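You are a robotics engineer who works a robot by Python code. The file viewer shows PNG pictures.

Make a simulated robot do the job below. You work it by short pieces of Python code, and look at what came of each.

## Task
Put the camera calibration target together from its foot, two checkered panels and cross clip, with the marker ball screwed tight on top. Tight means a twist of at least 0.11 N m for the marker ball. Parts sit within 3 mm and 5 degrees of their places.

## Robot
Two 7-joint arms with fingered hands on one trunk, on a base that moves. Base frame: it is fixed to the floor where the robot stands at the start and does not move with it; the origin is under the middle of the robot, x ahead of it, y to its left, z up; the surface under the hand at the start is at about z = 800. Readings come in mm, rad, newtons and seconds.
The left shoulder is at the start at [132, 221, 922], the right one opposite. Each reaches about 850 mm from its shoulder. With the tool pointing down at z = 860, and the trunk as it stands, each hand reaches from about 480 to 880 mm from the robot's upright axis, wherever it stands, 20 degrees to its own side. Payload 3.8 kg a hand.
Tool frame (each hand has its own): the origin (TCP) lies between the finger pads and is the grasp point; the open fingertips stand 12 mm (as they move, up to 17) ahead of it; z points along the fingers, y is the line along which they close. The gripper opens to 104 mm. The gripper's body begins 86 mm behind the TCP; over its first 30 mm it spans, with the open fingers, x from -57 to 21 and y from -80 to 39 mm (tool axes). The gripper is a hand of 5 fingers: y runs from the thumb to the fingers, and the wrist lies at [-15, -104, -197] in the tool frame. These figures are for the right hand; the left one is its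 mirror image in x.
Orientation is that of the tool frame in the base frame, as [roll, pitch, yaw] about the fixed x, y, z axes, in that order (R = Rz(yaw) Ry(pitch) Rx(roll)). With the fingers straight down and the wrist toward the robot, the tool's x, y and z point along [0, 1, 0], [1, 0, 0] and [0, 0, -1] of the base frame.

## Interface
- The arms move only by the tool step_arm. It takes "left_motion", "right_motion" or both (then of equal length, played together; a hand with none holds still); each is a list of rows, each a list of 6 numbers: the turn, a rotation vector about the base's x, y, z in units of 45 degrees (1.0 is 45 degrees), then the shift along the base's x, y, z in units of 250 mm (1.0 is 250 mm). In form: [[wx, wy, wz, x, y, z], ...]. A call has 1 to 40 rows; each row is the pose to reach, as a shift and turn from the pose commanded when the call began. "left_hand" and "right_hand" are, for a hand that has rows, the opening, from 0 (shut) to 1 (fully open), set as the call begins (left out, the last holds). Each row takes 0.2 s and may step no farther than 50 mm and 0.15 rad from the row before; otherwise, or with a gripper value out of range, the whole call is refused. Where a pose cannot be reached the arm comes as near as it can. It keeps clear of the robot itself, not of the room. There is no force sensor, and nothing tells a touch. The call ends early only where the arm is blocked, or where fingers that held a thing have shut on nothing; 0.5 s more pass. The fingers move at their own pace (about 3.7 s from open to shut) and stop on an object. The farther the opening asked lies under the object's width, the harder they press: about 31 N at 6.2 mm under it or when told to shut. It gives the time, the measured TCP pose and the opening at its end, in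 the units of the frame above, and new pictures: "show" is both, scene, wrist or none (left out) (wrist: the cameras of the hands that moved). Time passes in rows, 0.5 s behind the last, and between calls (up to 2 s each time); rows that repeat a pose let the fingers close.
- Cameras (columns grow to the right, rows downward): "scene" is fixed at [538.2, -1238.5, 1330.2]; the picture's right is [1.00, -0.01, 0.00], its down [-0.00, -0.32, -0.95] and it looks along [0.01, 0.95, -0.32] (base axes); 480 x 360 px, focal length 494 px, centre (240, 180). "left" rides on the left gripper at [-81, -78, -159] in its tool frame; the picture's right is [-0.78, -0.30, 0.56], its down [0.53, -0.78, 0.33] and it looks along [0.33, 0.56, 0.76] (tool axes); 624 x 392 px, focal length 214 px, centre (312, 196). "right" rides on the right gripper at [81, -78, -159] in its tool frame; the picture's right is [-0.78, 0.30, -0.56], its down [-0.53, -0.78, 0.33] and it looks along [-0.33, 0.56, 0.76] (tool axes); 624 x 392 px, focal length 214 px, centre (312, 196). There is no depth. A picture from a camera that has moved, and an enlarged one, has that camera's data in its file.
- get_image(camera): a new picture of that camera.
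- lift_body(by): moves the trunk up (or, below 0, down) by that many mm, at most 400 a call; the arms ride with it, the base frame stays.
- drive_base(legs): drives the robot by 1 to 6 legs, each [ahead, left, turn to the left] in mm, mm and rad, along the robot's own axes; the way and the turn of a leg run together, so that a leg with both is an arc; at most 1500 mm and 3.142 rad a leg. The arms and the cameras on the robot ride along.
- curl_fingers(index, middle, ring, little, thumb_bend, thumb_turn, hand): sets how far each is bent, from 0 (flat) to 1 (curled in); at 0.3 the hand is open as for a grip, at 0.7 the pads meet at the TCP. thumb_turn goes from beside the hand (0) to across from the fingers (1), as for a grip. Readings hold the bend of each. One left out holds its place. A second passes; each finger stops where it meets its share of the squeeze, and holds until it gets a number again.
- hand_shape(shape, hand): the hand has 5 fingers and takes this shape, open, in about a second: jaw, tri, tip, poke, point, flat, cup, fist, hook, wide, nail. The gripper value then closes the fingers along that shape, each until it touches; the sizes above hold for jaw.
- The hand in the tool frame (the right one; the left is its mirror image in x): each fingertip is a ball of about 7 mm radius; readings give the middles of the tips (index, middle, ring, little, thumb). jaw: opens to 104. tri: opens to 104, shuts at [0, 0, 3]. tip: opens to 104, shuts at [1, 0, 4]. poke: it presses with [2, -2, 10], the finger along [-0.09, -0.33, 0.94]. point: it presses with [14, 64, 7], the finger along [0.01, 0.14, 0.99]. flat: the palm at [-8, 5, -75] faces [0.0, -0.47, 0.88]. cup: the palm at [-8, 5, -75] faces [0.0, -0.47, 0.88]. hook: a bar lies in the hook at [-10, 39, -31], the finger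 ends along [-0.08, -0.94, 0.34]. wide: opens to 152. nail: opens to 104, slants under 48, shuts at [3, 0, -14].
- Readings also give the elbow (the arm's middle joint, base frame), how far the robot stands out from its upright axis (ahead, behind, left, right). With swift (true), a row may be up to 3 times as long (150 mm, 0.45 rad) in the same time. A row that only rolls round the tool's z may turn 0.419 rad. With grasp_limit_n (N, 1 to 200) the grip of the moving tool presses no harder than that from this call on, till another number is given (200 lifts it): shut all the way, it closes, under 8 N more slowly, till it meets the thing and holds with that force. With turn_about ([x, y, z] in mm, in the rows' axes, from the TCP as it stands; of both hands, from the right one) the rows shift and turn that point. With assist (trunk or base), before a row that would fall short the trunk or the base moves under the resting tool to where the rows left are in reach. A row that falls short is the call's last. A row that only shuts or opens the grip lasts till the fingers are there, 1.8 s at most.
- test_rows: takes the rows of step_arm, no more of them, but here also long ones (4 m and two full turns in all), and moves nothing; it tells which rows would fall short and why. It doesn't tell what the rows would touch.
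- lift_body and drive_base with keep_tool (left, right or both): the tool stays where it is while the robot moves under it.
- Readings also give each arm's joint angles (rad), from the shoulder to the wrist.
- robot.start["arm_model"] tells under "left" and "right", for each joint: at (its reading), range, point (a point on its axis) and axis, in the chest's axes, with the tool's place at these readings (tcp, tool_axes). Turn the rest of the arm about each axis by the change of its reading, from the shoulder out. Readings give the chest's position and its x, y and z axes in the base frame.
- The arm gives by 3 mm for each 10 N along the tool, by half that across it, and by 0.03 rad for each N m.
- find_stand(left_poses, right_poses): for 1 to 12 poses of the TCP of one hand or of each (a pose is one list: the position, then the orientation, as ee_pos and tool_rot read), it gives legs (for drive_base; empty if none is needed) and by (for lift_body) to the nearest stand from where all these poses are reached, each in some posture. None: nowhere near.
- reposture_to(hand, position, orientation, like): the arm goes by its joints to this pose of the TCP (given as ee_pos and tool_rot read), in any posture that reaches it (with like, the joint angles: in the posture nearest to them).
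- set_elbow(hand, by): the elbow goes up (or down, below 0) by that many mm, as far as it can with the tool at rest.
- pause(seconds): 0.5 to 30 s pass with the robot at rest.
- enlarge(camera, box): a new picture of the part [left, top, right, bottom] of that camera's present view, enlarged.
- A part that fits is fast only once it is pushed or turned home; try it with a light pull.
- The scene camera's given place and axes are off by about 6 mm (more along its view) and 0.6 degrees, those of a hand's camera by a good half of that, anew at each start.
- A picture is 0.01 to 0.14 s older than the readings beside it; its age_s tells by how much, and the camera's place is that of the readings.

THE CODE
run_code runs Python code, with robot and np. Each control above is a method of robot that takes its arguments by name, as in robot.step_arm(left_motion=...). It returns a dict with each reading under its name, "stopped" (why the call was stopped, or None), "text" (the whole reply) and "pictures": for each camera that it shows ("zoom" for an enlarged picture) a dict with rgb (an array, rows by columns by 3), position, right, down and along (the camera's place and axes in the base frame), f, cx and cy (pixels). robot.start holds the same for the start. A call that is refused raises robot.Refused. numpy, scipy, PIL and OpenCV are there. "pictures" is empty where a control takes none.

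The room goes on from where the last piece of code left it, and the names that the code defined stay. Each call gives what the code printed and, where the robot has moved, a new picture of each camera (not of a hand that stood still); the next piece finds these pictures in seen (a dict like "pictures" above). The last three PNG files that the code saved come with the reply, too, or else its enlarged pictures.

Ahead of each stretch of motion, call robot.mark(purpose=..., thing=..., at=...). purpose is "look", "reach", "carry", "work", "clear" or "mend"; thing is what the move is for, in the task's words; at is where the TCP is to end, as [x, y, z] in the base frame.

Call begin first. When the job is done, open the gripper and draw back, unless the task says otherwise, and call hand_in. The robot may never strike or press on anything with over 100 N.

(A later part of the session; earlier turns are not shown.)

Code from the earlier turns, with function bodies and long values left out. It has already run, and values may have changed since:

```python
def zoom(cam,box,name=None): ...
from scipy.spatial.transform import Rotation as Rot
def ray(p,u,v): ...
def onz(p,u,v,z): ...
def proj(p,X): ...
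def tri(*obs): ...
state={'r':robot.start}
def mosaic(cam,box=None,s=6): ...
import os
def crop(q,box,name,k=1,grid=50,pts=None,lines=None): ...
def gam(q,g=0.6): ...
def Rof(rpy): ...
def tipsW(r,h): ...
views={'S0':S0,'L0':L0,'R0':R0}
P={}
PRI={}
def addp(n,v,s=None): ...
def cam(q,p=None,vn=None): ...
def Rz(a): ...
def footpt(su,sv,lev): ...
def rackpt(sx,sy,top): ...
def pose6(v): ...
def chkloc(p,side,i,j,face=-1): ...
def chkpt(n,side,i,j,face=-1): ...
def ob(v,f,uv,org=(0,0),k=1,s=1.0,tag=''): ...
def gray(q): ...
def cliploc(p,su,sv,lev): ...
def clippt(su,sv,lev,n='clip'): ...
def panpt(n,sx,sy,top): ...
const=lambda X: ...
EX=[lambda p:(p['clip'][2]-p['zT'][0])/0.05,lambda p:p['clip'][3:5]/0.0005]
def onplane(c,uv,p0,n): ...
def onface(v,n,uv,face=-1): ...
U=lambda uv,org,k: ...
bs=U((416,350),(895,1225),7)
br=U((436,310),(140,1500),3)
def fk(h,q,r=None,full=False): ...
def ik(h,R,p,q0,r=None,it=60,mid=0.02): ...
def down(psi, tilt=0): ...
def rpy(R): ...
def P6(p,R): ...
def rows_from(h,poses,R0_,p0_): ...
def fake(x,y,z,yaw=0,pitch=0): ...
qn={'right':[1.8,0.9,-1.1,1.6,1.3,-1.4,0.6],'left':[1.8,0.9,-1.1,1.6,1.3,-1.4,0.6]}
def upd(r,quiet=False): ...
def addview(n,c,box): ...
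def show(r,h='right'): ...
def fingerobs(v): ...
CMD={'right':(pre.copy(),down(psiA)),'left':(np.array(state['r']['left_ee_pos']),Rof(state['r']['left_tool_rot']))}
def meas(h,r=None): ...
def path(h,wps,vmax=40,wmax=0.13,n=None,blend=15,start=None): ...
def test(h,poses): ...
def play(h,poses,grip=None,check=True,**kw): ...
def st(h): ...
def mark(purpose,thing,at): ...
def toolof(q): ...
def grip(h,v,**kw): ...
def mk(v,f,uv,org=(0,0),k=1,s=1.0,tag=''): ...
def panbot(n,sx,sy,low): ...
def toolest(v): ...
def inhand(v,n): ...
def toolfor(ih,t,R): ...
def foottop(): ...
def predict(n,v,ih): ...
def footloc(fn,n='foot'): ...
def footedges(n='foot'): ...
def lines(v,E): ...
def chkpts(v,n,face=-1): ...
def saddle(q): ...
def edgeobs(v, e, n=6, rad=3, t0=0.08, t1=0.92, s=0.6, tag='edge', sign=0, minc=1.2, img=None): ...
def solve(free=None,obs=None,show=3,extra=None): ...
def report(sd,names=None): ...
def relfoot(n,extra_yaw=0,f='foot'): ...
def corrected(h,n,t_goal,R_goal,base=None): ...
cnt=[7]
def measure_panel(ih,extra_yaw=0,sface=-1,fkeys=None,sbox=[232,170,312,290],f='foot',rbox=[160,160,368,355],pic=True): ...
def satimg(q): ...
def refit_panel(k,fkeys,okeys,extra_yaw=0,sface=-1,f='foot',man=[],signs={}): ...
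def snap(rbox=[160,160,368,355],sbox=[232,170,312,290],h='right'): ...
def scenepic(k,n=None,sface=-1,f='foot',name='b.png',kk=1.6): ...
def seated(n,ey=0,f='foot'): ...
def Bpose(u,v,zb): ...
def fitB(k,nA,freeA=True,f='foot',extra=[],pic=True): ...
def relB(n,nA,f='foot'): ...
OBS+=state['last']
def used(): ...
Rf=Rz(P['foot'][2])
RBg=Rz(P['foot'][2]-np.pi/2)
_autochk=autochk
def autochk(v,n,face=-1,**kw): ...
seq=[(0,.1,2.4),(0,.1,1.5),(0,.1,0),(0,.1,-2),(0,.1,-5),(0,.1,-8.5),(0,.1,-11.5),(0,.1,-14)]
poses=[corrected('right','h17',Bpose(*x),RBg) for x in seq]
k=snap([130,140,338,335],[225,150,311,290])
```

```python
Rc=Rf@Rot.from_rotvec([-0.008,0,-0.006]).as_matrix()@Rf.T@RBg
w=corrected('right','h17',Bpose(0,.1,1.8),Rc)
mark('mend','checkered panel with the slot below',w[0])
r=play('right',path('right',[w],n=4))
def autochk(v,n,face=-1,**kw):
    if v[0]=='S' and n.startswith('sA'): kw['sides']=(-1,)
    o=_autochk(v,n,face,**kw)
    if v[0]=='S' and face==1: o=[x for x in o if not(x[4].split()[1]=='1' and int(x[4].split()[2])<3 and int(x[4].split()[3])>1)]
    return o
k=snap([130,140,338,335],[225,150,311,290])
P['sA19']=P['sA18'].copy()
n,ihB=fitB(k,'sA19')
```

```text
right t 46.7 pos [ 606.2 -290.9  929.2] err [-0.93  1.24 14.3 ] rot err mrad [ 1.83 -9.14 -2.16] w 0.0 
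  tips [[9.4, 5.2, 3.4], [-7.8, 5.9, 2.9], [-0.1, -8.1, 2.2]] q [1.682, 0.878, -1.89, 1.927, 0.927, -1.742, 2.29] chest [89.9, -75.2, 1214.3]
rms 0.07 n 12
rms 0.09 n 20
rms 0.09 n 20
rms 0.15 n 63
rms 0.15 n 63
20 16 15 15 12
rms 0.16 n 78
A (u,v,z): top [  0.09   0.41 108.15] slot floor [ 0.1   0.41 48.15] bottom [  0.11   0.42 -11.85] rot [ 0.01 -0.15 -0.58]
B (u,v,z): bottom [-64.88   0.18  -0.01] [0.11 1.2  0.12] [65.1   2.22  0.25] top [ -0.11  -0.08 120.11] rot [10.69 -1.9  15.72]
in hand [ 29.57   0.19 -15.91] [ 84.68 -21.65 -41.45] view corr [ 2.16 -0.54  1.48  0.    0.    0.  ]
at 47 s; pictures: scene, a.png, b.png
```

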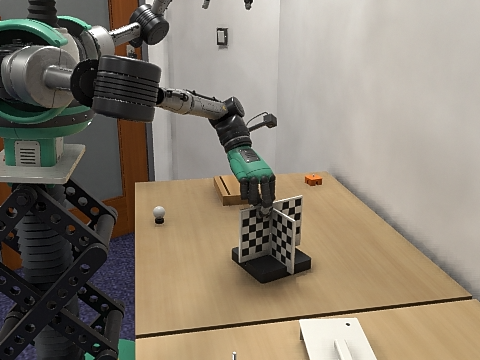

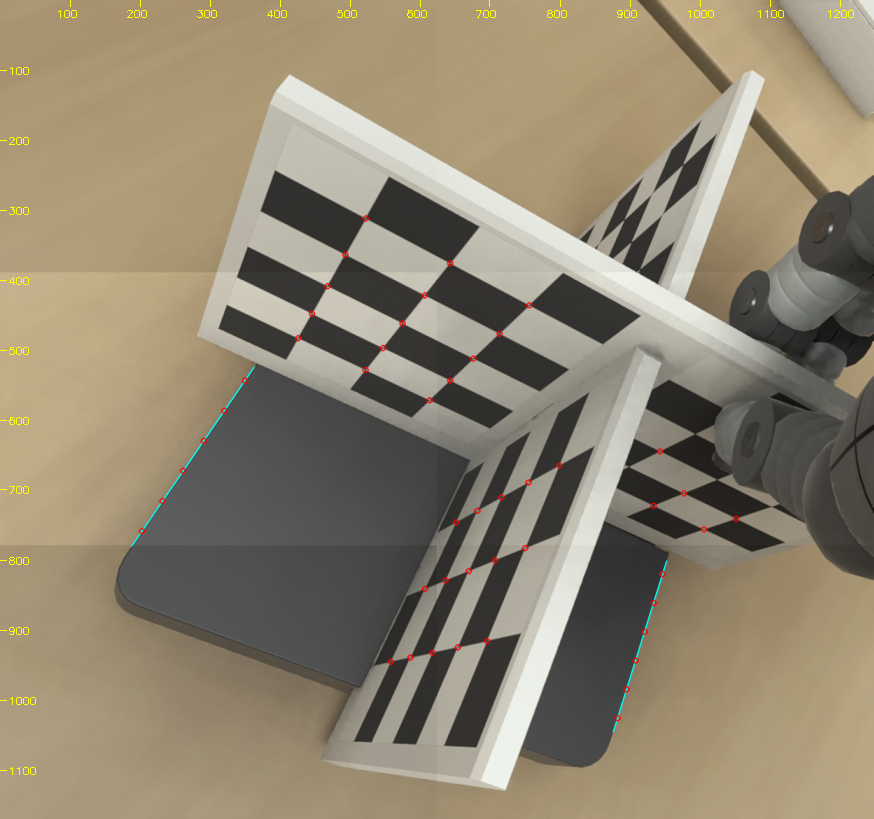

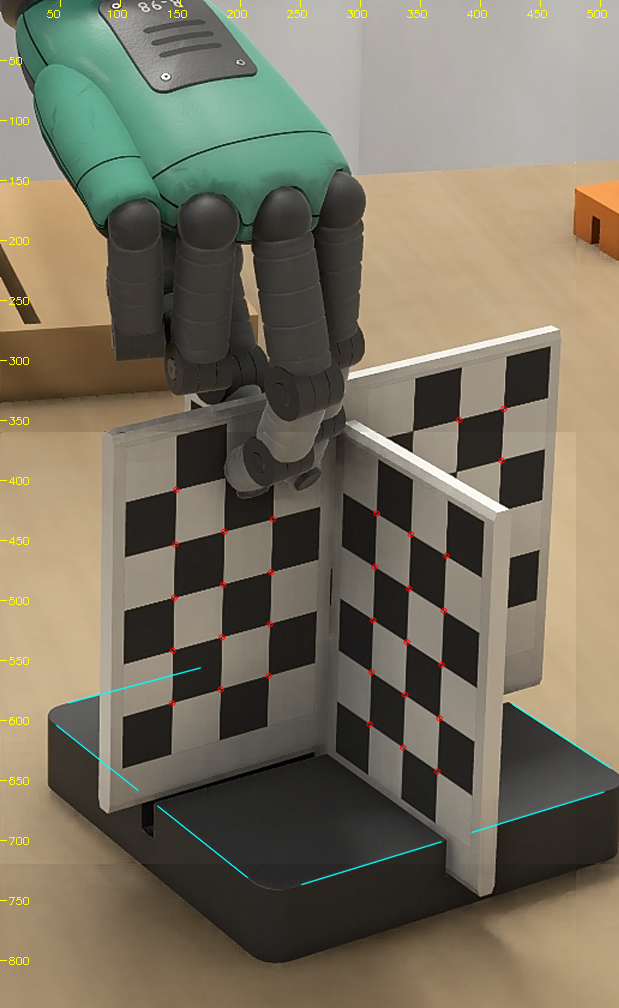

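```python
CMDAT={}
def snap(rbox=[160,160,368,355],sbox=[232,170,312,290],h='right'):
    cnt[0]+=1;k=cnt[0];CMDAT['h%d'%k]=CMD[h];addview('R%d'%k,h,rbox);addview('S%d'%k,'scene',sbox);return k
def corrected(h,n,t_goal,R_goal):
    R,t=pose6(P[n]);D=R_goal@R.T;p,Rt=CMDAT[n]
    return np.array(t_goal)+D@(p-t),D@Rt
p,R=CMD['right']
mark('mend','checkered panel with the slot below',p+[0,0,17.5])
r=play('right',path('right',[(p+[0,0,17.5],R)],n=4))
k=snap([130,140,338,335],[225,150,311,290])
P['sA20']=P['sA19'].copy()
n,ihB=fitB(k,'sA20')
```

```text
right t 47.9 pos [ 606.6 -291.5  932.3] err [-0.53  0.64 -0.1 ] rot err mrad [1.05 2.92 1.92] w 0.0 
  tips [[8.8, 6.1, 3.9], [-7.8, 5.9, 2.9], [-0.1, -8.1, 2.2]] q [1.709, 0.878, -1.908, 1.934, 0.951, -1.744, 2.283] chest [91.8, -77.0, 1216.3]
rms 0.06 n 12
rms 0.09 n 20
rms 0.09 n 20
rms 0.14 n 64
rms 0.14 n 64
20 17 15 15 12
rms 0.15 n 79
A (u,v,z): top [ -0.85  -0.03 108.16] slot floor [-0.58 -0.02 48.16] bottom [ -0.32  -0.02 -11.84] rot [ 0.07 -4.38 -1.29]
B (u,v,z): bottom [-65.77  -0.64   2.9 ] [-0.78  0.39  2.23] [64.21  1.41  1.56] top [  0.47  -0.35 122.22] rot [ 6.22 10.39 15.75]
in hand [ 29.93   0.02 -14.46] [ 74.7  -22.13 -37.59] view corr [ 0.93 -0.46  1.45  0.    0.   -0.  ]
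at 48 s; pictures: scene, right, left, a.png, b.png
```

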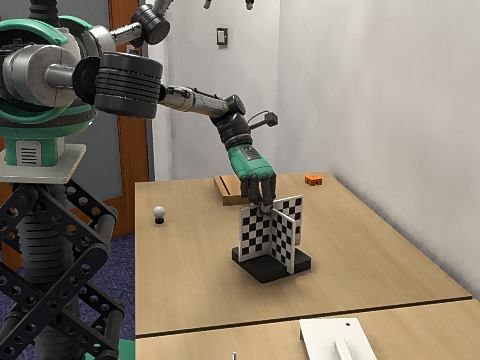

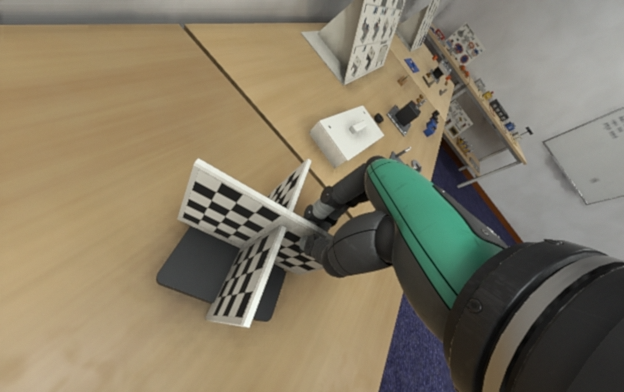

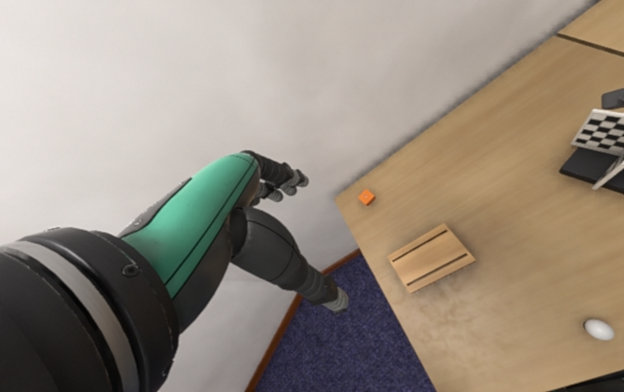

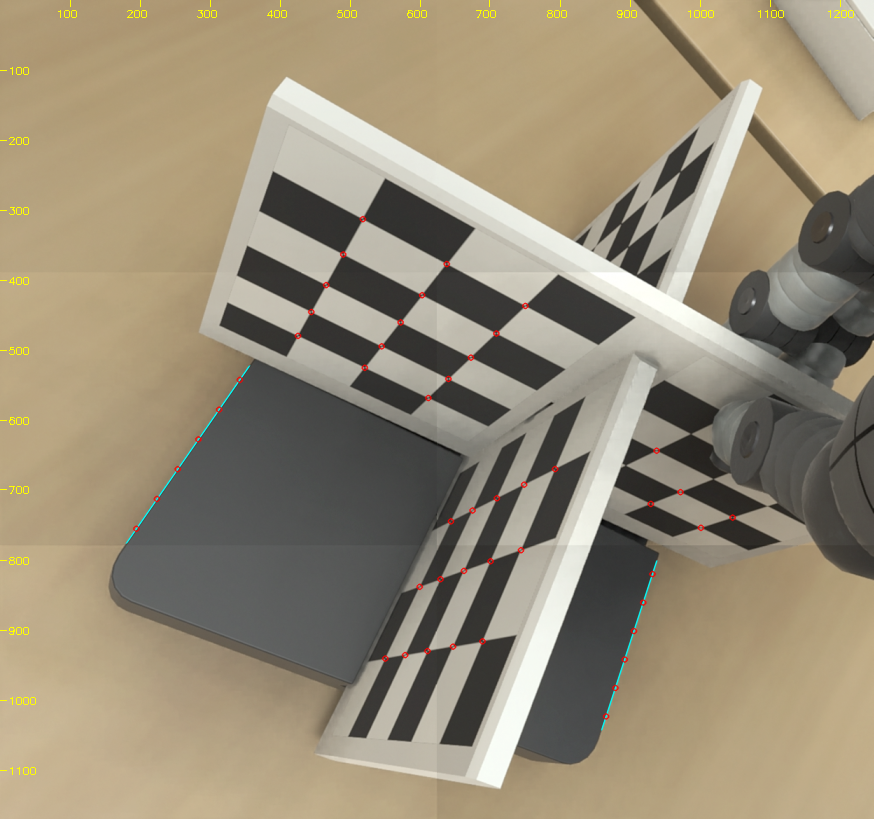

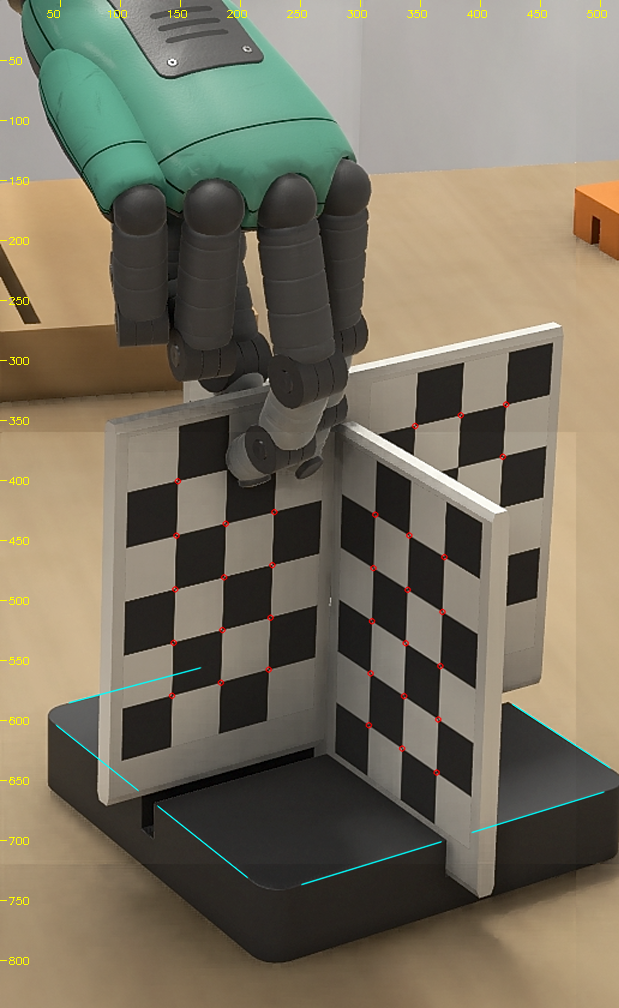

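```python
Rc=Rf@Rot.from_rotvec([0.0,0.002,0.002]).as_matrix()@Rf.T@RBg
seq=[(0,0,2.2),(0,0,2.0),(0,0,1.0),(0,0,-0.8),(0,0,-3)]
poses=[corrected('right','h20',Bpose(*x),Rc) for x in seq]
mark('work','checkered panel with the slot below',poses[-1][0]-[0,0,9])
r=play('right',poses)
k=snap([130,140,338,335],[225,150,311,290])
P['sA21']=P['sA20'].copy()
n,ihB=fitB(k,'sA21');os.remove('a.png')
```

```text
right t 49.2 pos [ 606.3 -290.8  928.3] err [-0.18  0.95  1.36] rot err mrad [-3.17  0.22 -1.54] w 0.0 
  tips [[8.8, 6.1, 3.9], [-7.8, 5.9, 2.9], [-0.1, -8.1, 2.2]] q [1.693, 0.866, -1.911, 1.927, 0.935, -1.749, 2.314] chest [92.0, -77.1, 1216.3]
rms 0.05 n 12
rms 0.07 n 19
rms 0.07 n 19
rms 0.13 n 62
rms 0.13 n 62
19 16 15 15 12
rms 0.16 n 77
A (u,v,z): top [ -0.44   0.03 108.16] slot floor [-0.4   0.04 48.16] bottom [ -0.36   0.04 -11.84] rot [ 0.12 -0.66 -1.38]
B (u,v,z): bottom [-65.79  -0.62  -2.43] [-0.79 -0.61 -3.2 ] [64.21 -0.6  -3.97] top [  0.63  -0.09 116.79] rot [-4.34 11.84  0.22]
in hand [ 30.09   0.05 -14.26] [ 78.23 -31.41 -37.89] view corr [ 2.15 -0.07  0.19  0.    0.    0.  ]
at 49 s; pictures: scene, right, b.png
```

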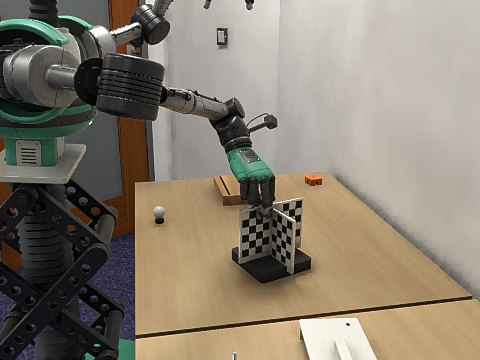

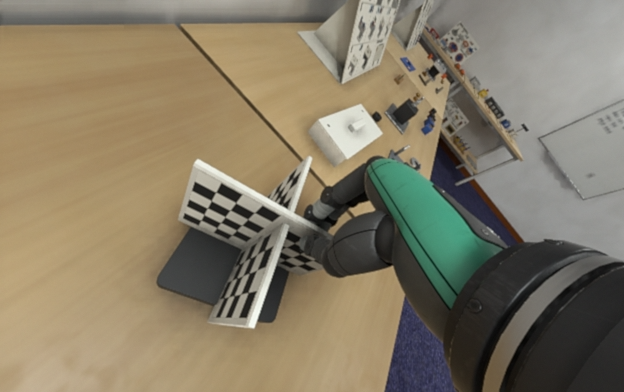

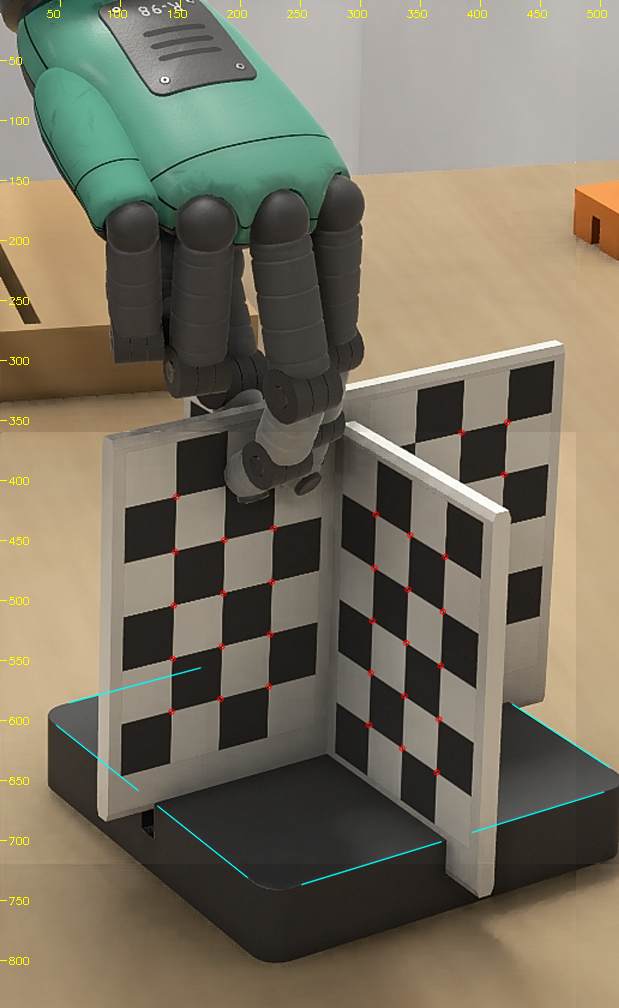

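```python
p,R=CMD['right']
w=(p+Rf@[-0.2,0.2,-11.8],R)
mark('work','checkered panel with the slot below',w[0])
r=play('right',path('right',[w],n=5))
k=snap([130,140,338,335],[225,150,311,290])
P['sA22']=P['sA21'].copy()
n,ihB=fitB(k,'sA22')
```

```text
right t 50.3 pos [ 606.2 -292.5  918.5] err [-0.01 -0.83  3.36] rot err mrad [-4.45 -3.83  0.38] w 0.0 
  tips [[8.8, 6.1, 3.9], [-7.8, 5.9, 2.9], [-0.1, -8.1, 2.2]] q [1.674, 0.862, -1.918, 1.922, 0.916, -1.738, 2.327] chest [91.5, -76.9, 1216.4]
rms 0.09 n 12
rms 0.09 n 19
rms 0.09 n 19
rms 0.14 n 61
rms 0.14 n 61
19 15 15 15 12
rms 0.17 n 76
A (u,v,z): top [ -0.41  -0.38 108.16] slot floor [-0.4  -0.38 48.16] bottom [ -0.38  -0.38 -11.84] rot [-0.   -0.25 -1.51]
B (u,v,z): bottom [-65.29  -0.7  -11.82] [ -0.29  -0.73 -11.78] [ 64.71  -0.76 -11.74] top [ -0.36  -0.29 108.22] rot [-3.63 -0.57 -0.45]
in hand [ 29.97   0.18 -14.63] [ 80.7  -21.42 -37.37] view corr [ 0.37 -0.33  1.67 -0.    0.   -0.  ]
at 50 s; pictures: scene, right, a.png, b.png
```

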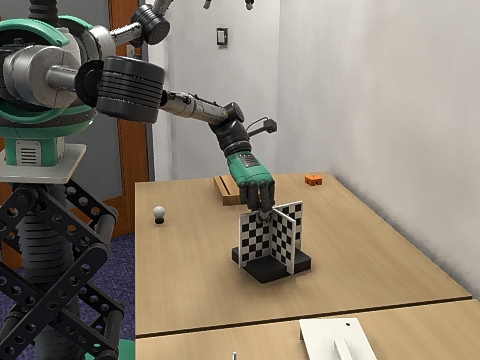

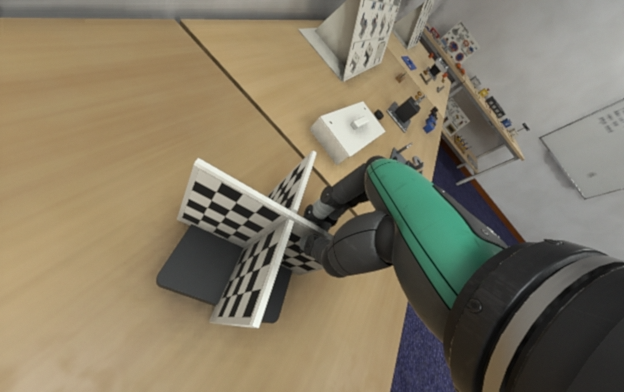

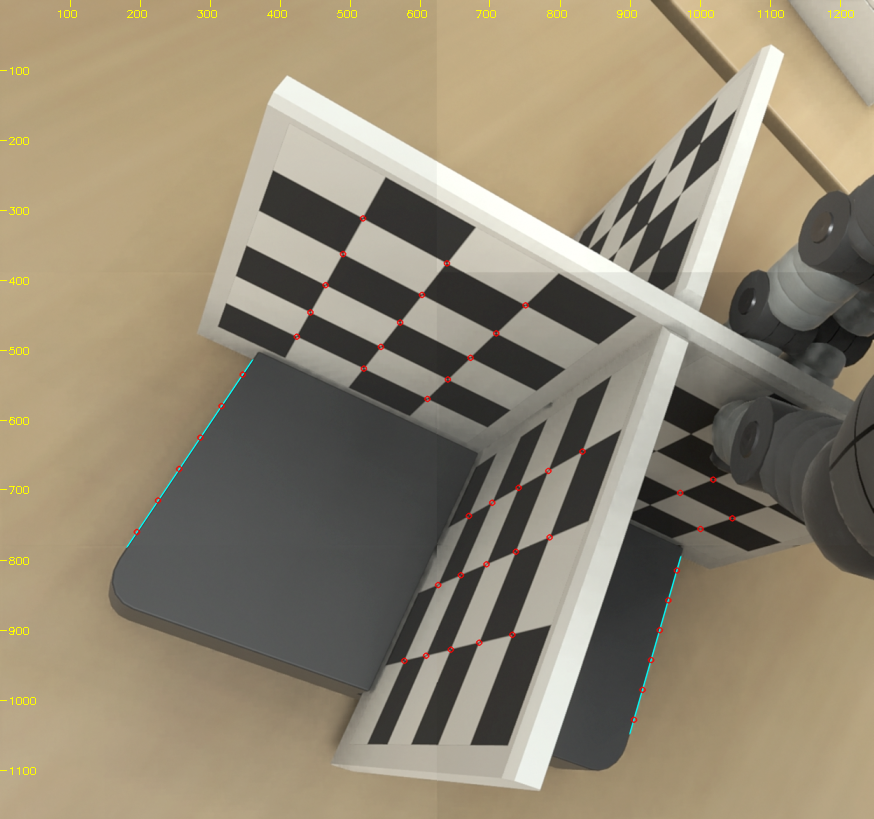

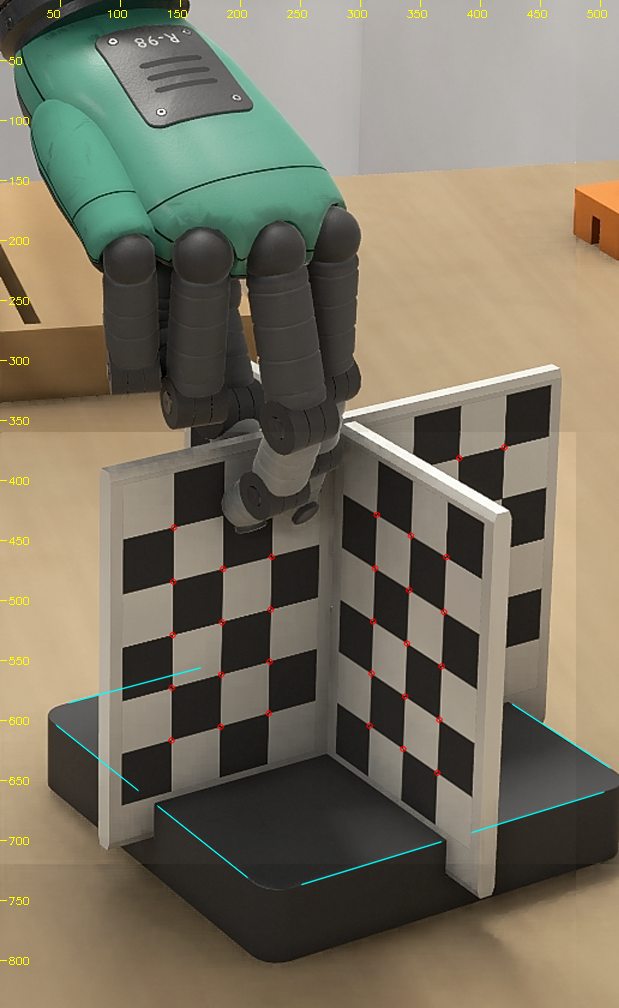

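```python
OBS+=state['last'];EX+=[seated('sA22')]
sd=solve(used(),extra=EX);report(sd,['c_scene','c_right','c_left','zT','foot','footd','clip','clipd'])
r=state['r'];print(r['robot x, y, heading'],r['left_ee_pos'],r['left_joint angles'],CMD['left'][0])
pc=P['clip'][:3]+[0,0,15];psiC=np.degrees(P['clip'][5]);pf=foottop()+[0,0,110]
print(test('left',[(pc+[0,0,80],down(psiC)),(pc,down(psiC))]))
LC=[P6(pc,down(psiC)),P6(pf,down(-60.5)),P6(pf+[0,0,35],down(-60.5))]
print('L',robot.find_stand(left_poses=LC)['text'],robot.find_stand(left_poses=LC[:1])['text'],robot.find_stand(left_poses=LC[1:])['text'])
RC=[P6(pc,down(psiC)),P6(pf,down(29.5)),P6(pf+[0,0,35],down(29.5))]
print('R',robot.find_stand(right_poses=RC)['text'],robot.find_stand(right_poses=RC[:1])['text'])
def stand(x,y,hd,lift):
    s=-lift/250;c=np.array([x,y,0])+Rz(hd)@np.array([-8+106*s,0,1216-277*s]);return fake(*c,hd,0.0767+0.375*s)
for st_ in((101,-77,.11,0),(101,-77,.11,-100),(101,-77,.11,-150),(101,-77,-.1,0),(101,-77,-.2,0),(101,-77,0,-80)):
    rr=stand(*st_);print(st_)
    for p,psi in((pc,psiC),(pf,-60.5),(pf+[0,0,35],-60.5)):
        q,ep,er=ik('left',down(psi),p,qn['left'],rr,it=80);print('   ',q,round(ep,1))
```

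```text
rms 0.4 n 983
  big R3 clip(0, 0, 't') [-1.03  2.48]
c_scene [-1.1541  2.2886 -5.1476 -0.0036  0.014  -0.0016] +- [1.1725 0.7082 1.1003 0.0005 0.0009 0.0006]
c_right [-2.4754  0.7552 -2.7659  0.0009 -0.0041 -0.0036] +- [0.5209 0.4216 0.4392 0.0009 0.0008 0.001 ]
c_left [-1.4205  5.6133 -0.2148  0.0023 -0.0016 -0.0015] +- [1.2064 1.0943 0.913  0.0022 0.0022 0.0023]
zT [800.596] +- [0.5046]
foot [ 631.4303 -276.6888    0.5145] +- [0.4009 0.5261 0.001 ]
footd [64.9017 23.0797  3.4313 11.8929] +- [0.0585 0.2684 0.0139 0.1146]
clip [812.4738 247.3165 800.5951  -0.0001  -0.       0.3908] +- [0.497  0.7015 0.5042 0.0005 0.0005 0.0031]
clipd [20.859  21.4389  3.3108 13.4803  8.2716] +- [0.0652 0.1745 0.0679 0.157  0.2818]
[100.5, -77.2, 0.112] [541.0, 193.4, 1337.1] [1.866, 0.77, -0.833, 1.665, 1.283, -2.012, 0.717] [ 541.1  192.4 1336.3]
left hand would fall short: row 2 (row 2: the arm is stretched; short by 50.0 mm and 0.0 rad; the last pose is in reach with the trunk moved by -150.0 mm; with assist the robot looks for a place from which the rows are in reach)
L legs: [[0.0, 0.0, -0.262]]
by: -200.0 legs: [[0.0, 0.0, -0.262]]
by: -200.0 legs: [[0.0, -150.0, 0.0]]
by: -100.0
R legs: [[0.0, 0.0, 1.047]]
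by: -100.0 legs: [[0.0, 0.0, 1.047]]
by: -100.0
(101, -77, 0.11, 0)
    [ 1.36  0.19 -1.85  0.33  1.37 -0.64  0.71] 22.1
    [ 1.43 -0.24 -1.51  0.85  1.39 -0.87 -0.1 ] 0.0
    [ 1.5  -0.23 -1.5   0.89  1.43 -0.92 -0.07] 0.0
(101, -77, 0.11, -100)
    [ 1.51  0.53 -1.29  1.01  0.82 -1.08  0.85] 0.0
    [ 1.77 -0.15 -1.43  1.14  1.41 -1.05  0.14] 0.0
    [ 1.85 -0.15 -1.42  1.12  1.48 -1.08  0.13] 0.0
(101, -77, 0.11, -150)
    [ 1.65  0.63 -1.27  1.2   0.86 -1.22  0.88] 0.0
    [ 1.96 -0.14 -1.39  1.2   1.47 -1.13  0.2 ] 0.0
    [ 2.04 -0.15 -1.38  1.15  1.55 -1.15  0.17] 0.0
(101, -77, -0.1, 0)
    [ 1.19  0.63 -1.32  0.78  0.83 -0.81  0.88] 0.0
    [ 1.36  0.1  -1.4   1.18  1.18 -0.95  0.13] 0.0
    [ 1.41  0.1  -1.38  1.21  1.21 -1.    0.14] 0.0
(101, -77, -0.2, 0)
    [ 1.14  0.84 -1.33  0.96  0.82 -0.83  0.99] 0.0
    [ 1.34  0.25 -1.38  1.32  1.13 -0.97  0.21] 0.0
    [ 1.39  0.26 -1.36  1.34  1.16 -1.02  0.22] 0.0
(101, -77, 0, -80)
    [ 1.41  0.7  -1.28  1.1   0.81 -1.05  0.91] 0.0
    [ 1.63  0.01 -1.36  1.27  1.26 -1.09  0.19] 0.0
    [ 1.7   0.   -1.34  1.25  1.32 -1.13  0.19] 0.0
at 50 s; pictures: scene
```

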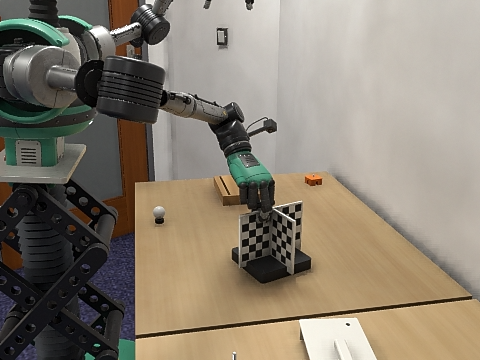

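```python
Xb,e=tri((cam('S0'),*bs),(cam('R0'),*br));print(Xb,e)
p,R=CMD['right']
mark('clear','checkered panel with the slot below',p+[0,0,60])
r=play('right',[(p+[0,0,2],R),(p+[0,0,3],R),(p+[0,0,3],R)],grip=0.3)
rr=stand(101,-77,.11,-100)
for psi in(90,120,150,180):
    q,ep,er=ik('right',down(psi),Xb,qn['right'],rr,it=80);print(psi,q,ep,fk('right',q,rr,True)[2][3])
pR=path('right',[(p+[0,0,75],R),(Xb+[15,-15,190],down(130))],wmax=.135)
print(len(pR),test('right',pR))
pL=path('left',[(pc+[-8,-3,185],down(psiC))],n=len(pR));print(test('left',pL))
print(np.array([x[0] for x in pR[:8]]))
```

```text
[358.97 -52.24 827.67] [0.08 0.08]
right t 51.4 pos [ 605.9 -292.3  918.5] err [-0.31 -0.63  0.36] rot err mrad [-6.72 -1.62 -0.64] w 24.3 
  tips [[8.6, 19.4, 4.4], [-8.6, 18.5, 3.5], [0.3, -20.6, 2.6]] q [1.674, 0.862, -1.916, 1.922, 0.92, -1.74, 2.325] chest [91.9, -77.1, 1216.3]
90 [ 1.21  0.93 -1.37  2.51  1.06 -1.07  0.15] 28.719596368579403 [ 389.1  -484.81  990.8 ]
120 [ 1.23  0.82 -1.32  2.4   1.5  -1.16 -0.53] 1.2710574864626038e-13 [ 407.55 -461.75  985.64]
150 [ 1.33  0.66 -1.37  2.21  1.77 -1.37 -1.04] 2.5579538487363607e-13 [ 438.74 -418.44  990.  ]
180 [ 1.54  0.48 -1.55  2.05  1.96 -1.52 -1.47] 4.121147867408581e-13 [ 472.19 -366.44 1026.64]
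26 right hand would fall short: row 10, 11, 12, 13, 14, 15, 16, 17, 18, 19, 20, 21, 22, 23, 24, 25, 26 (row 10: joint 3, 7 at its end (1 is at the shoulder); short by 6.0 mm and 0.052 rad; another posture of the arm reaches the last pose; with assist the robot looks for a place from which the rows are in reach)
every row is in reach
[[ 606.21 -291.67  927.27]
 [ 606.2  -291.66  951.6 ]
 [ 604.45 -289.97  984.85]
 [ 595.3  -281.13  991.42]
 [ 584.69 -270.88  992.69]
 [ 574.07 -260.61  993.95]
 [ 563.45 -250.35  995.21]
 [ 552.84 -240.09  996.47]]
at 51 s; pictures: scene, right
```

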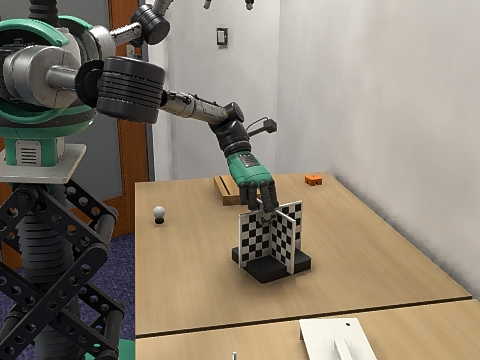

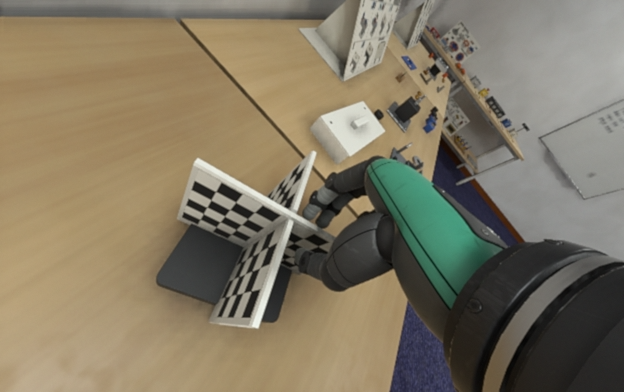

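```python
def rows_from(h,poses,R0_,p0_):
    out=[];prev=np.zeros(3)
    for p,R in poses:
        v=Rot.from_matrix(R@R0_.T).as_rotvec();a=np.linalg.norm(v)
        if a>1e-6:
            alt=v*(1-2*np.pi/a)
            if np.linalg.norm(alt-prev)<np.linalg.norm(v-prev): v=alt
        prev=v;out.append(list(map(float,np.r_[v/(np.pi/4),(np.array(p)-p0_)/250])))
    return out
def play2(pl,pr,gl=None,gr=None,**kw):
    a={'left_motion':rows_from('left',pl,CMD['left'][1],CMD['left'][0]),'right_motion':rows_from('right',pr,CMD['right'][1],CMD['right'][0])}
    t=robot.test_rows(**a)['text']
    if 'every row' not in t: raise Exception(t)
    if gl is not None:a['left_hand']=gl
    if gr is not None:a['right_hand']=gr
    r=upd(robot.step_arm(**a,**kw));CMD['left']=pl[-1];CMD['right']=pr[-1];st('left');st('right');return r
p,R=CMD['right']
pR=path('right',[(p+[0,0,80],R),([700,-480,1090],down(-10))],n=15)
pL=path('left',[(pc+[-8,-3,175],down(psiC))],n=15)
print(test('right',pR),test('left',pL))
mark('reach','cross clip',pc)
upd(robot.hand_shape(shape='tri',hand='left'))
r=play2(pL,pR,gl=0.66,gr=0.56)
r=upd(robot.lift_body(by=-100));print(r['text'])
for h in CMD: CMD[h]=(CMD[h][0]-[0,0,100],CMD[h][1]);st(h)
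```

```text
every row is in reach every row is in reach
left t 55.9 pos [803.9 244.7 990.4] err [-0.57  0.38 -0.2 ] rot err mrad [-2.32 -4.85  3.39] w 69.6 
  tips [[-8.2, 41.3, 4.3], [9.1, 40.4, 4.6], [-0.4, -41.9, 3.5]] q [1.468, 0.384, -1.218, 0.752, 0.857, -1.115, 0.689] chest [91.7, -76.3, 1216.2]
right t 55.9 pos [ 700.4 -481.4 1089.7] err [ 0.4 -1.4 -0.3] rot err mrad [ 0.28  1.57 -0.26] w 57.1 
  tips [[8.7, 36.3, 3.8], [-7.6, 35.9, 3.4], [0.0, -37.7, 3.0]] q [1.918, 1.335, -1.686, 1.562, 1.307, -1.161, 0.555] chest [91.7, -76.3, 1216.2]
time: 57.7
left_ee_pos: [803.7, 244.5, 892.2]
left_tool_rot: [-3.14, 0.002, 1.964]
left_gripper_width: 69.6
left_shape: tri
left_bend: [0.44, 0.44, 0.95, 0.96, 0.43, 0.99]
left_fingertips: [[-8.2, 41.3, 4.3], [9.1, 40.4, 4.6], [25.1, -7.5, -54.9], [36.2, -8.5, -61.4], [-0.4, -41.9, 3.5]]
left_joint angles: [1.297, 0.361, -0.634, 1.044, 0.415, -1.368, 0.583]
left_elbow: [386.1, 267.9, 1004.7]
right_ee_pos: [698.7, -480.6, 990.5]
right_tool_rot: [3.141, 0.001, 1.393]
right_gripper_width: 57.1
right_shape: tri
right_bend: [0.48, 0.48, 0.95, 0.96, 0.5, 1.0]
right_fingertips: [[8.7, 36.3, 3.8], [-7.6, 35.9, 3.4], [-24.2, -6.9, -55.1], [-35.8, -8.0, -61.6], [0.0, -37.7, 3.0]]
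right_joint angles: [1.299, 1.4, -0.817, 1.696, 1.199, -1.316, 0.539]
right_elbow: [291.6, -563.9, 1091.8]
trunk travel left (down, up): [-187.0, 269.0]
robot x, y, heading: [100.5, -77.3, 0.112]
stands out: [803.0, 391.0, 383.0, 568.0]
chest position: [122.7, -72.4, 1112.7]
chest axes: [[0.9762, 0.1076, -0.1884], [-0.1095, 0.994, 0.0001], [0.1873, 0.0206, 0.9821]]
right t 57.7 pos [ 698.7 -480.6  990.5] err [-1.3 -0.6  0.5] rot err mrad [-1.09 -0.41 -3.26] w 57.1 
  tips [[8.7, 36.3, 3.8], [-7.6, 35.9, 3.4], [0.0, -37.7, 3.0]] q [1.299, 1.4, -0.817, 1.696, 1.199, -1.316, 0.539] chest [122.7, -72.4, 1112.7]
left t 57.7 pos [803.7 244.5 892.2] err [-0.77  0.18  1.6 ] rot err mrad [-2.46  0.71  2.38] w 69.6 
  tips [[-8.2, 41.3, 4.3], [9.1, 40.4, 4.6], [-0.4, -41.9, 3.5]] q [1.297, 0.361, -0.634, 1.044, 0.415, -1.368, 0.583] chest [122.7, -72.4, 1112.7]
at 58 s; pictures: scene, right, left
```

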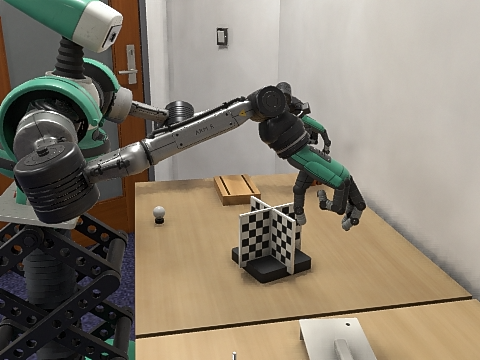

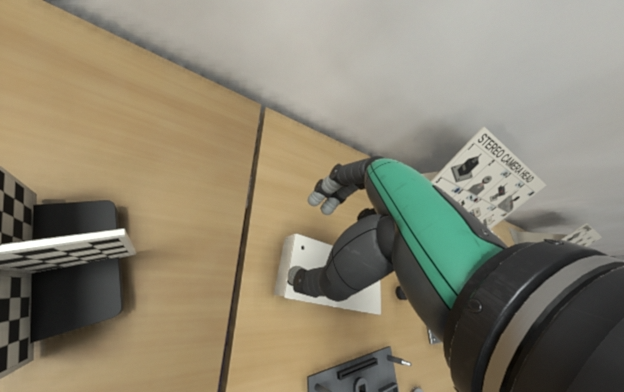

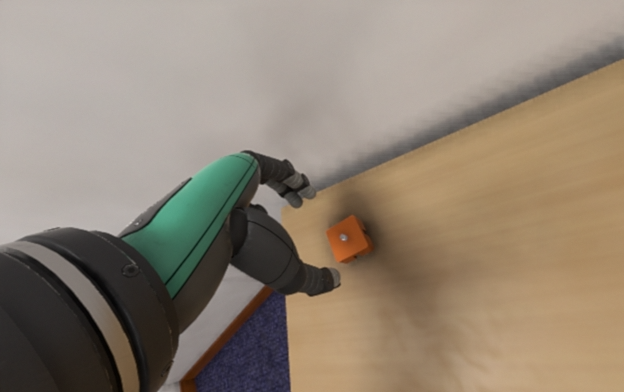

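```python
addview('L23','left',[275,150,379,300])
def cliploc2(fn,n):
    def f(p):
        R,t=pose6(p[n]);return R@np.array(fn(*p['clipd']))+t
    return f
def clipedges(n):
    E={}
    for s in(-1,1):
        E['tu',s]=tuple(cliploc2(lambda a,h,g,d,S,s=s,e=e:[s*a,e*(a-4),h],n) for e in(-1,1))
        E['tv',s]=tuple(cliploc2(lambda a,h,g,d,S,s=s,e=e:[e*(a-4),s*a,h],n) for e in(-1,1))
        for e2 in(-1,1):
            E['bu',s,e2]=tuple(cliploc2(lambda a,h,g,d,S,s=s,e=e,e2=e2:[s*a,e2*(g+1 if e else a-4),0],n) for e in(0,1))
            E['bv',s,e2]=tuple(cliploc2(lambda a,h,g,d,S,s=s,e=e,e2=e2:[e2*(g+1 if e else a-4),s*a,0],n) for e in(0,1))
            E['su',s,e2]=tuple(cliploc2(lambda a,h,g,d,S,s=s,e=e,e2=e2:[s*a,e2*g,d*e],n) for e in(0,1))
            E['sv',s,e2]=tuple(cliploc2(lambda a,h,g,d,S,s=s,e=e,e2=e2:[e2*g,s*a,d*e],n) for e in(0,1))
    return E
CE=clipedges('clip')
crop(gam(views['L23'],.7),[0,0,624,900],'a.png',1.3,50,pts=list(proj(cam('L23'),tipsW(state['r'],'left')))+[proj(cam('L23'),clippt(0,0,'S')(P))],lines=lines('L23',[CE[k] for k in CE if k[0][0]=='t']))
crop(gam(views['L23'],.7),[280,360,620,700],'b.png',3,20)
```

```text
at 58 s; pictures: a.png, b.png
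```

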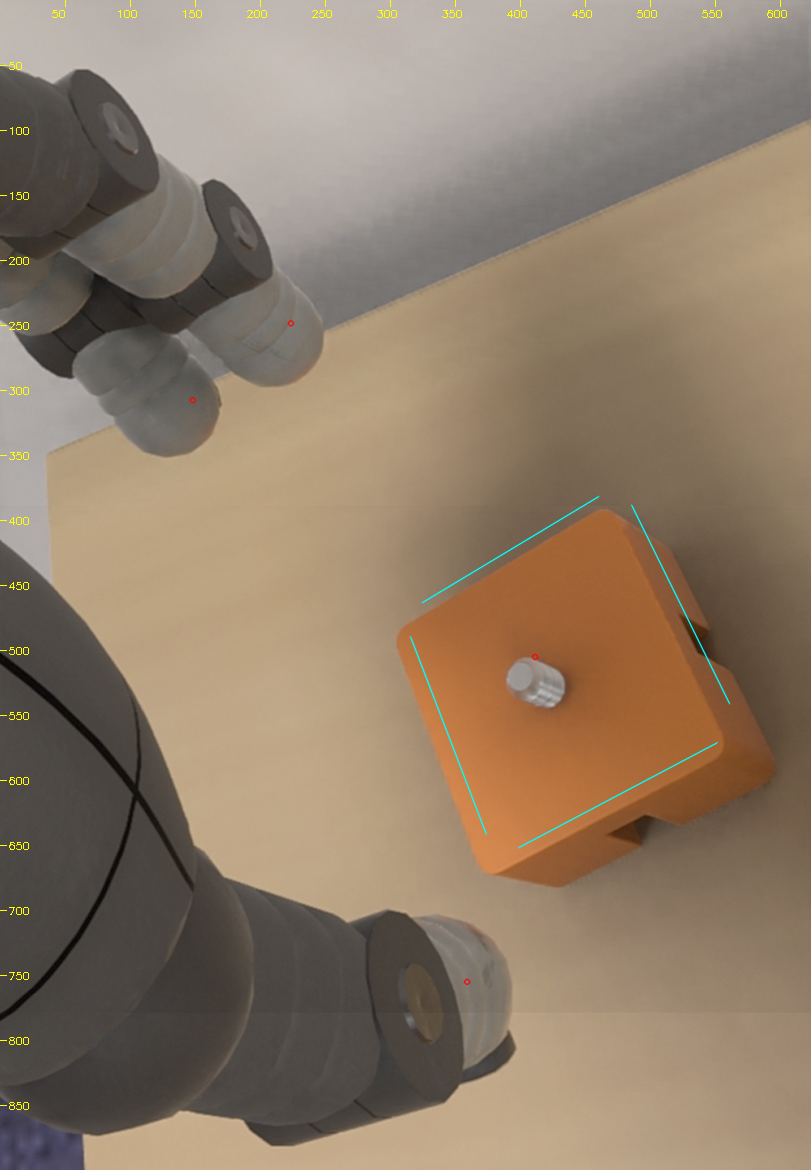

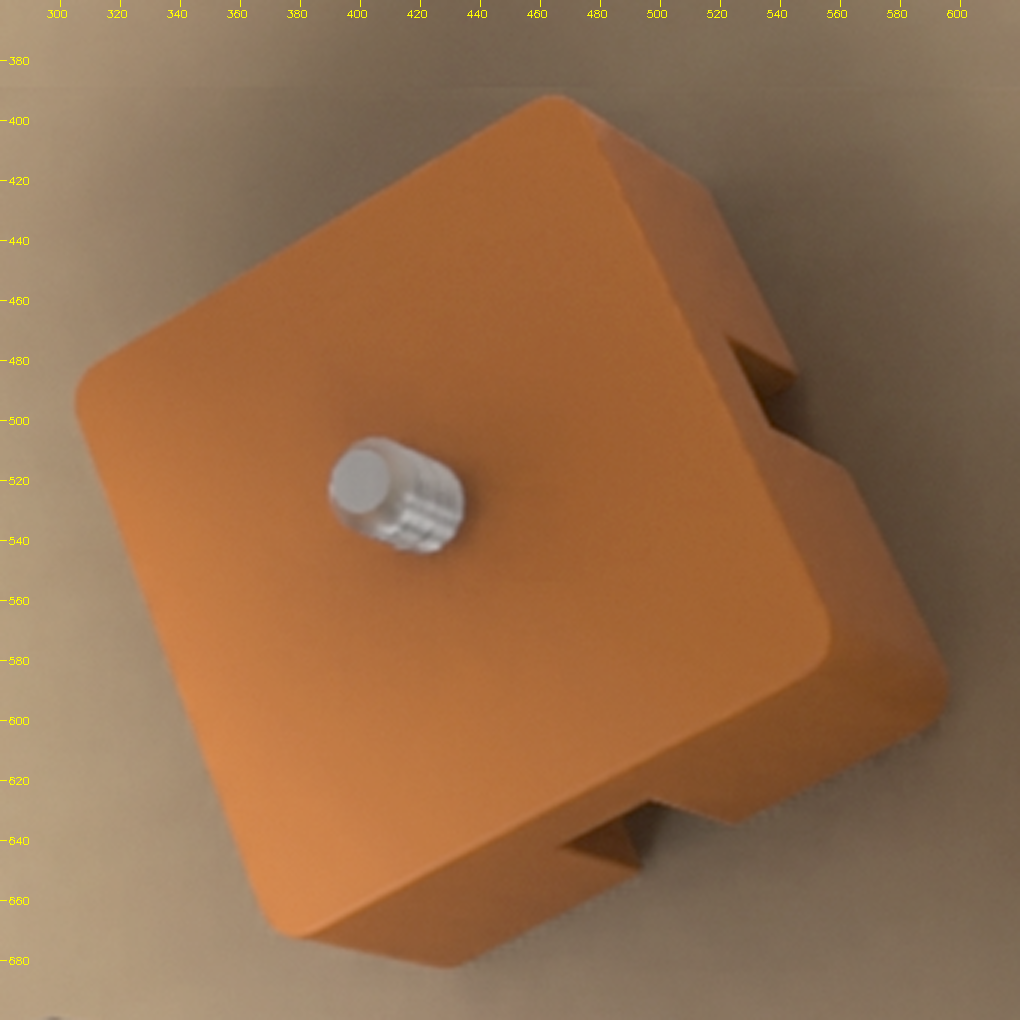

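```python
def tipcheck(v,tips):
    pt,Rt=toolest(v);return proj(cam(v),np.array(tips)@Rt.T+pt)
print(tipcheck('R4',[[9.0,22.7,4.2],[-8.7,22.9,4.1]]),np.array([[701,652],[776,700]])/.9)
for key,uv in {(-2,1,'s'):(556,847),(-2,-1,'s'):(652,798),(-2,1,'b'):(641,870),(-2,-1,'b'):(735,824),(1,-2,'s'):(725,333),(-1,-2,'s'):(770,428),(1,-2,'b'):(800,376),(-1,-2,'b'):(846,468),(0,0,'S'):(360,481)}.items(): ob('L23',clippt(*key),uv,(280,360),3,0.8,'clip%s'%(key,))
def tippt(v,t):
    def f(p):
        q=views[v];pp={'c_'+q['cam']:np.zeros(6),'v_'+v:p['v_'+v]};pt,Rt=toolof(cam(v,pp));return pt+Rt@np.array(t)
    return f
ob('L23',tippt('L23',[-8.5,41,4.2]),(273,336),(0,0),1.3,5,'tip');ob('L23',tippt('L23',[8.8,40.8,4.3]),(168,404),(0,0),1.3,5,'tip')
sd=solve(used(),extra=EX)
def orange(q):
    x=q['rgb'].astype(float);return 255*(x[...,0]-x[...,1])/(x[...,0]+10)
for k_ in(('tu',1),('tv',1),('bu',-1,1),('bu',-1,-1)): OBS+=edgeobs('L23',CE[k_],rad=4,img=orange(views['L23']),tag=str(k_),n=6 if k_[0][0]=='t' else 2)
for k_ in(('tu',1),('tv',-1)): OBS+=edgeobs('R3',CE[k_],rad=3,img=orange(views['R3']),tag=str(k_),n=4)
sd=solve(used(),extra=EX);report(sd,['c_scene','c_right','c_left','zT','foot','clip','clipd','v_L23','v_L0','v_L1'])
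print(inhand('L23','clip'),toolest('L23')[0],CMD['left'][0])
crop(gam(views['L23'],.7),[0,0,624,900],'a.png',1.3,50,pts=list(tipcheck('L23',state['r']['left_fingertips']))+[proj(cam('L23'),clippt(0,0,'S')(P))],lines=lines('L23',[CE[k] for k in CE if k[0][0]=='t' or k[1]==-1]))
```

```text
[[778.99 734.07]
 [863.11 787.71]] [[778.89 724.44]
 [862.22 777.78]]
rms 0.41 n 994
  big R3 clip(0, 0, 't') [-1.03  2.51]
rms 0.41 n 1018
  big R3 clip(0, 0, 't') [-0.82  2.4 ]
c_scene [-0.773   2.3654 -4.7238 -0.0036  0.0137 -0.0017] +- [1.1343 0.7056 1.0657 0.0005 0.0009 0.0005]
c_right [-2.3291  0.8899 -2.6842  0.0011 -0.0043 -0.0038] +- [0.4994 0.4084 0.4303 0.0009 0.0008 0.001 ]
c_left [ 0.1416  4.4705  0.018   0.0036 -0.0017 -0.0021] +- [0.616  0.6005 0.7649 0.002  0.002  0.002 ]
zT [800.7488] +- [0.4886]
foot [ 631.4328 -276.7457    0.5148] +- [0.3939 0.4977 0.001 ]
clip [812.1827 247.004  800.7475  -0.0001  -0.       0.3905] +- [0.4617 0.6028 0.4881 0.0005 0.0005 0.0024]
clipd [20.8599 21.507   3.4448 13.5036  8.4906] +- [0.0553 0.1552 0.0465 0.1366 0.2365]
v_L23 [ 0.5535 -0.7838  0.2999  0.0014 -0.0003 -0.0003] +- [0.6193 0.6391 0.6599 0.0019 0.0018 0.0018]
v_L0 [ 0.5358 -0.0506  0.0974 -0.0024 -0.0027  0.003 ] +- [0.623  0.6172 0.6265 0.0019 0.0019 0.002 ]
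v_L1 [-3.2491  2.9067 -0.6125  0.0004  0.0018 -0.0031] +- [0.7493 0.8545 0.6999 0.0019 0.0019 0.002 ]
(array([-1.18,  7.02, 91.16]), array([[-0.,  1., -0.],
       [ 1.,  0., -0.],
       [-0., -0., -1.]])) [805.2  245.57 891.91] [804.47 244.32 890.6 ]
at 58 s; pictures: a.png
```

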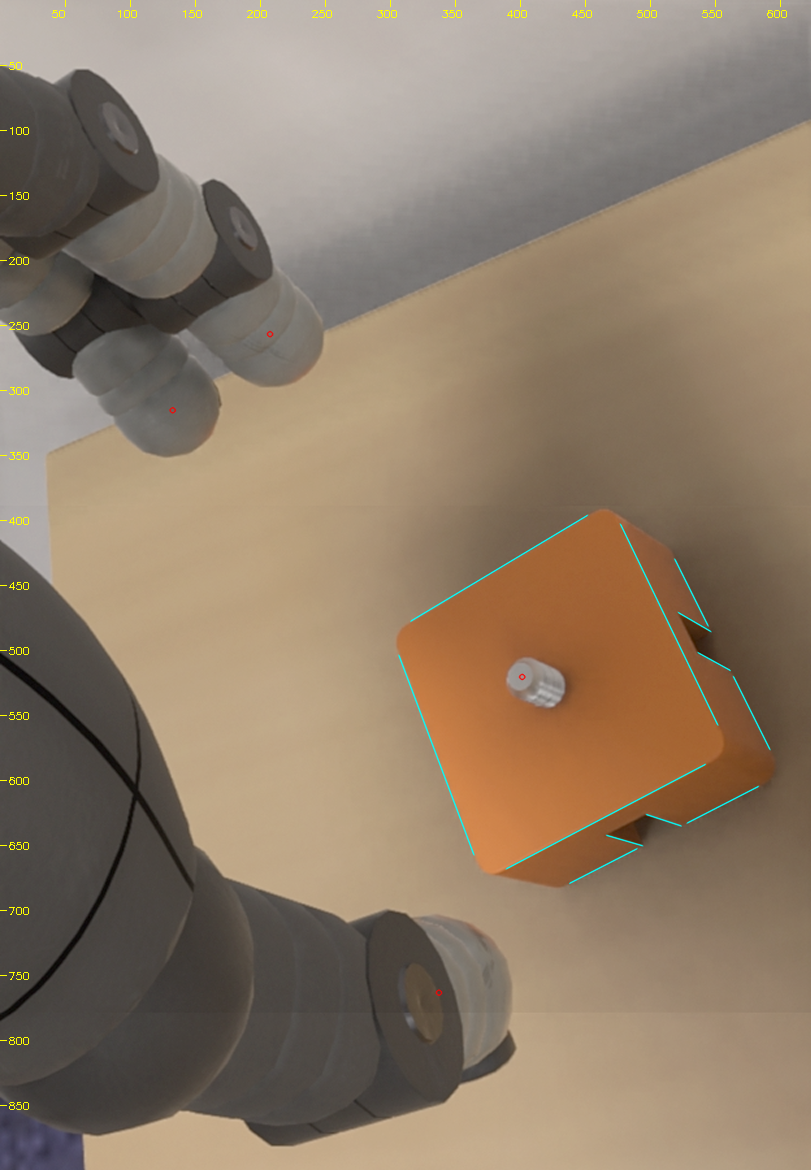

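```python
PRI['v_L1']=(np.zeros(6),np.array([4,4,4,.006,.006,.006]))
psiC=np.degrees(P['clip'][5])
gC=P['clip'][:3]+[0,0,19.8]+np.array([-0.3,-0.8,-0.9])
mark('reach','cross clip',gC)
poses=path('left',[(gC+[0,0,25],down(psiC)),(gC,down(psiC))],n=6,blend=8);print(test('left',poses))
r=play('left',poses,grip=0.58)
addview('L24','left',[270,150,374,300])
crop(gam(views['L24'],.7),[0,0,624,900],'a.png',1.3,50,pts=list(tipcheck('L24',state['r']['left_fingertips']))+[proj(cam('L24'),clippt(0,0,'S')(P))],lines=lines('L24',[CE[k] for k in CE if k[0][0]=='t' or k[1]==-1]))
print(inhand('L24','clip'))
```

```text
every row is in reach
left t 59.3 pos [811.  245.3 819.4] err [-0.88 -0.9  -0.25] rot err mrad [-2.3   2.94  2.72] w 59.6 
  tips [[-7.6, 36.9, 4.0], [9.3, 37.3, 4.2], [0.1, -38.2, 2.5]] q [1.223, 0.326, -0.651, 0.927, 0.375, -1.203, 0.592] chest [124.8, -73.4, 1112.6]
(array([-1.04,  0.82, 17.34]), array([[-0.,  1., -0.],
       [ 1.,  0., -0.],
       [-0., -0., -1.]]))
at 59 s; pictures: scene, left, a.png
```

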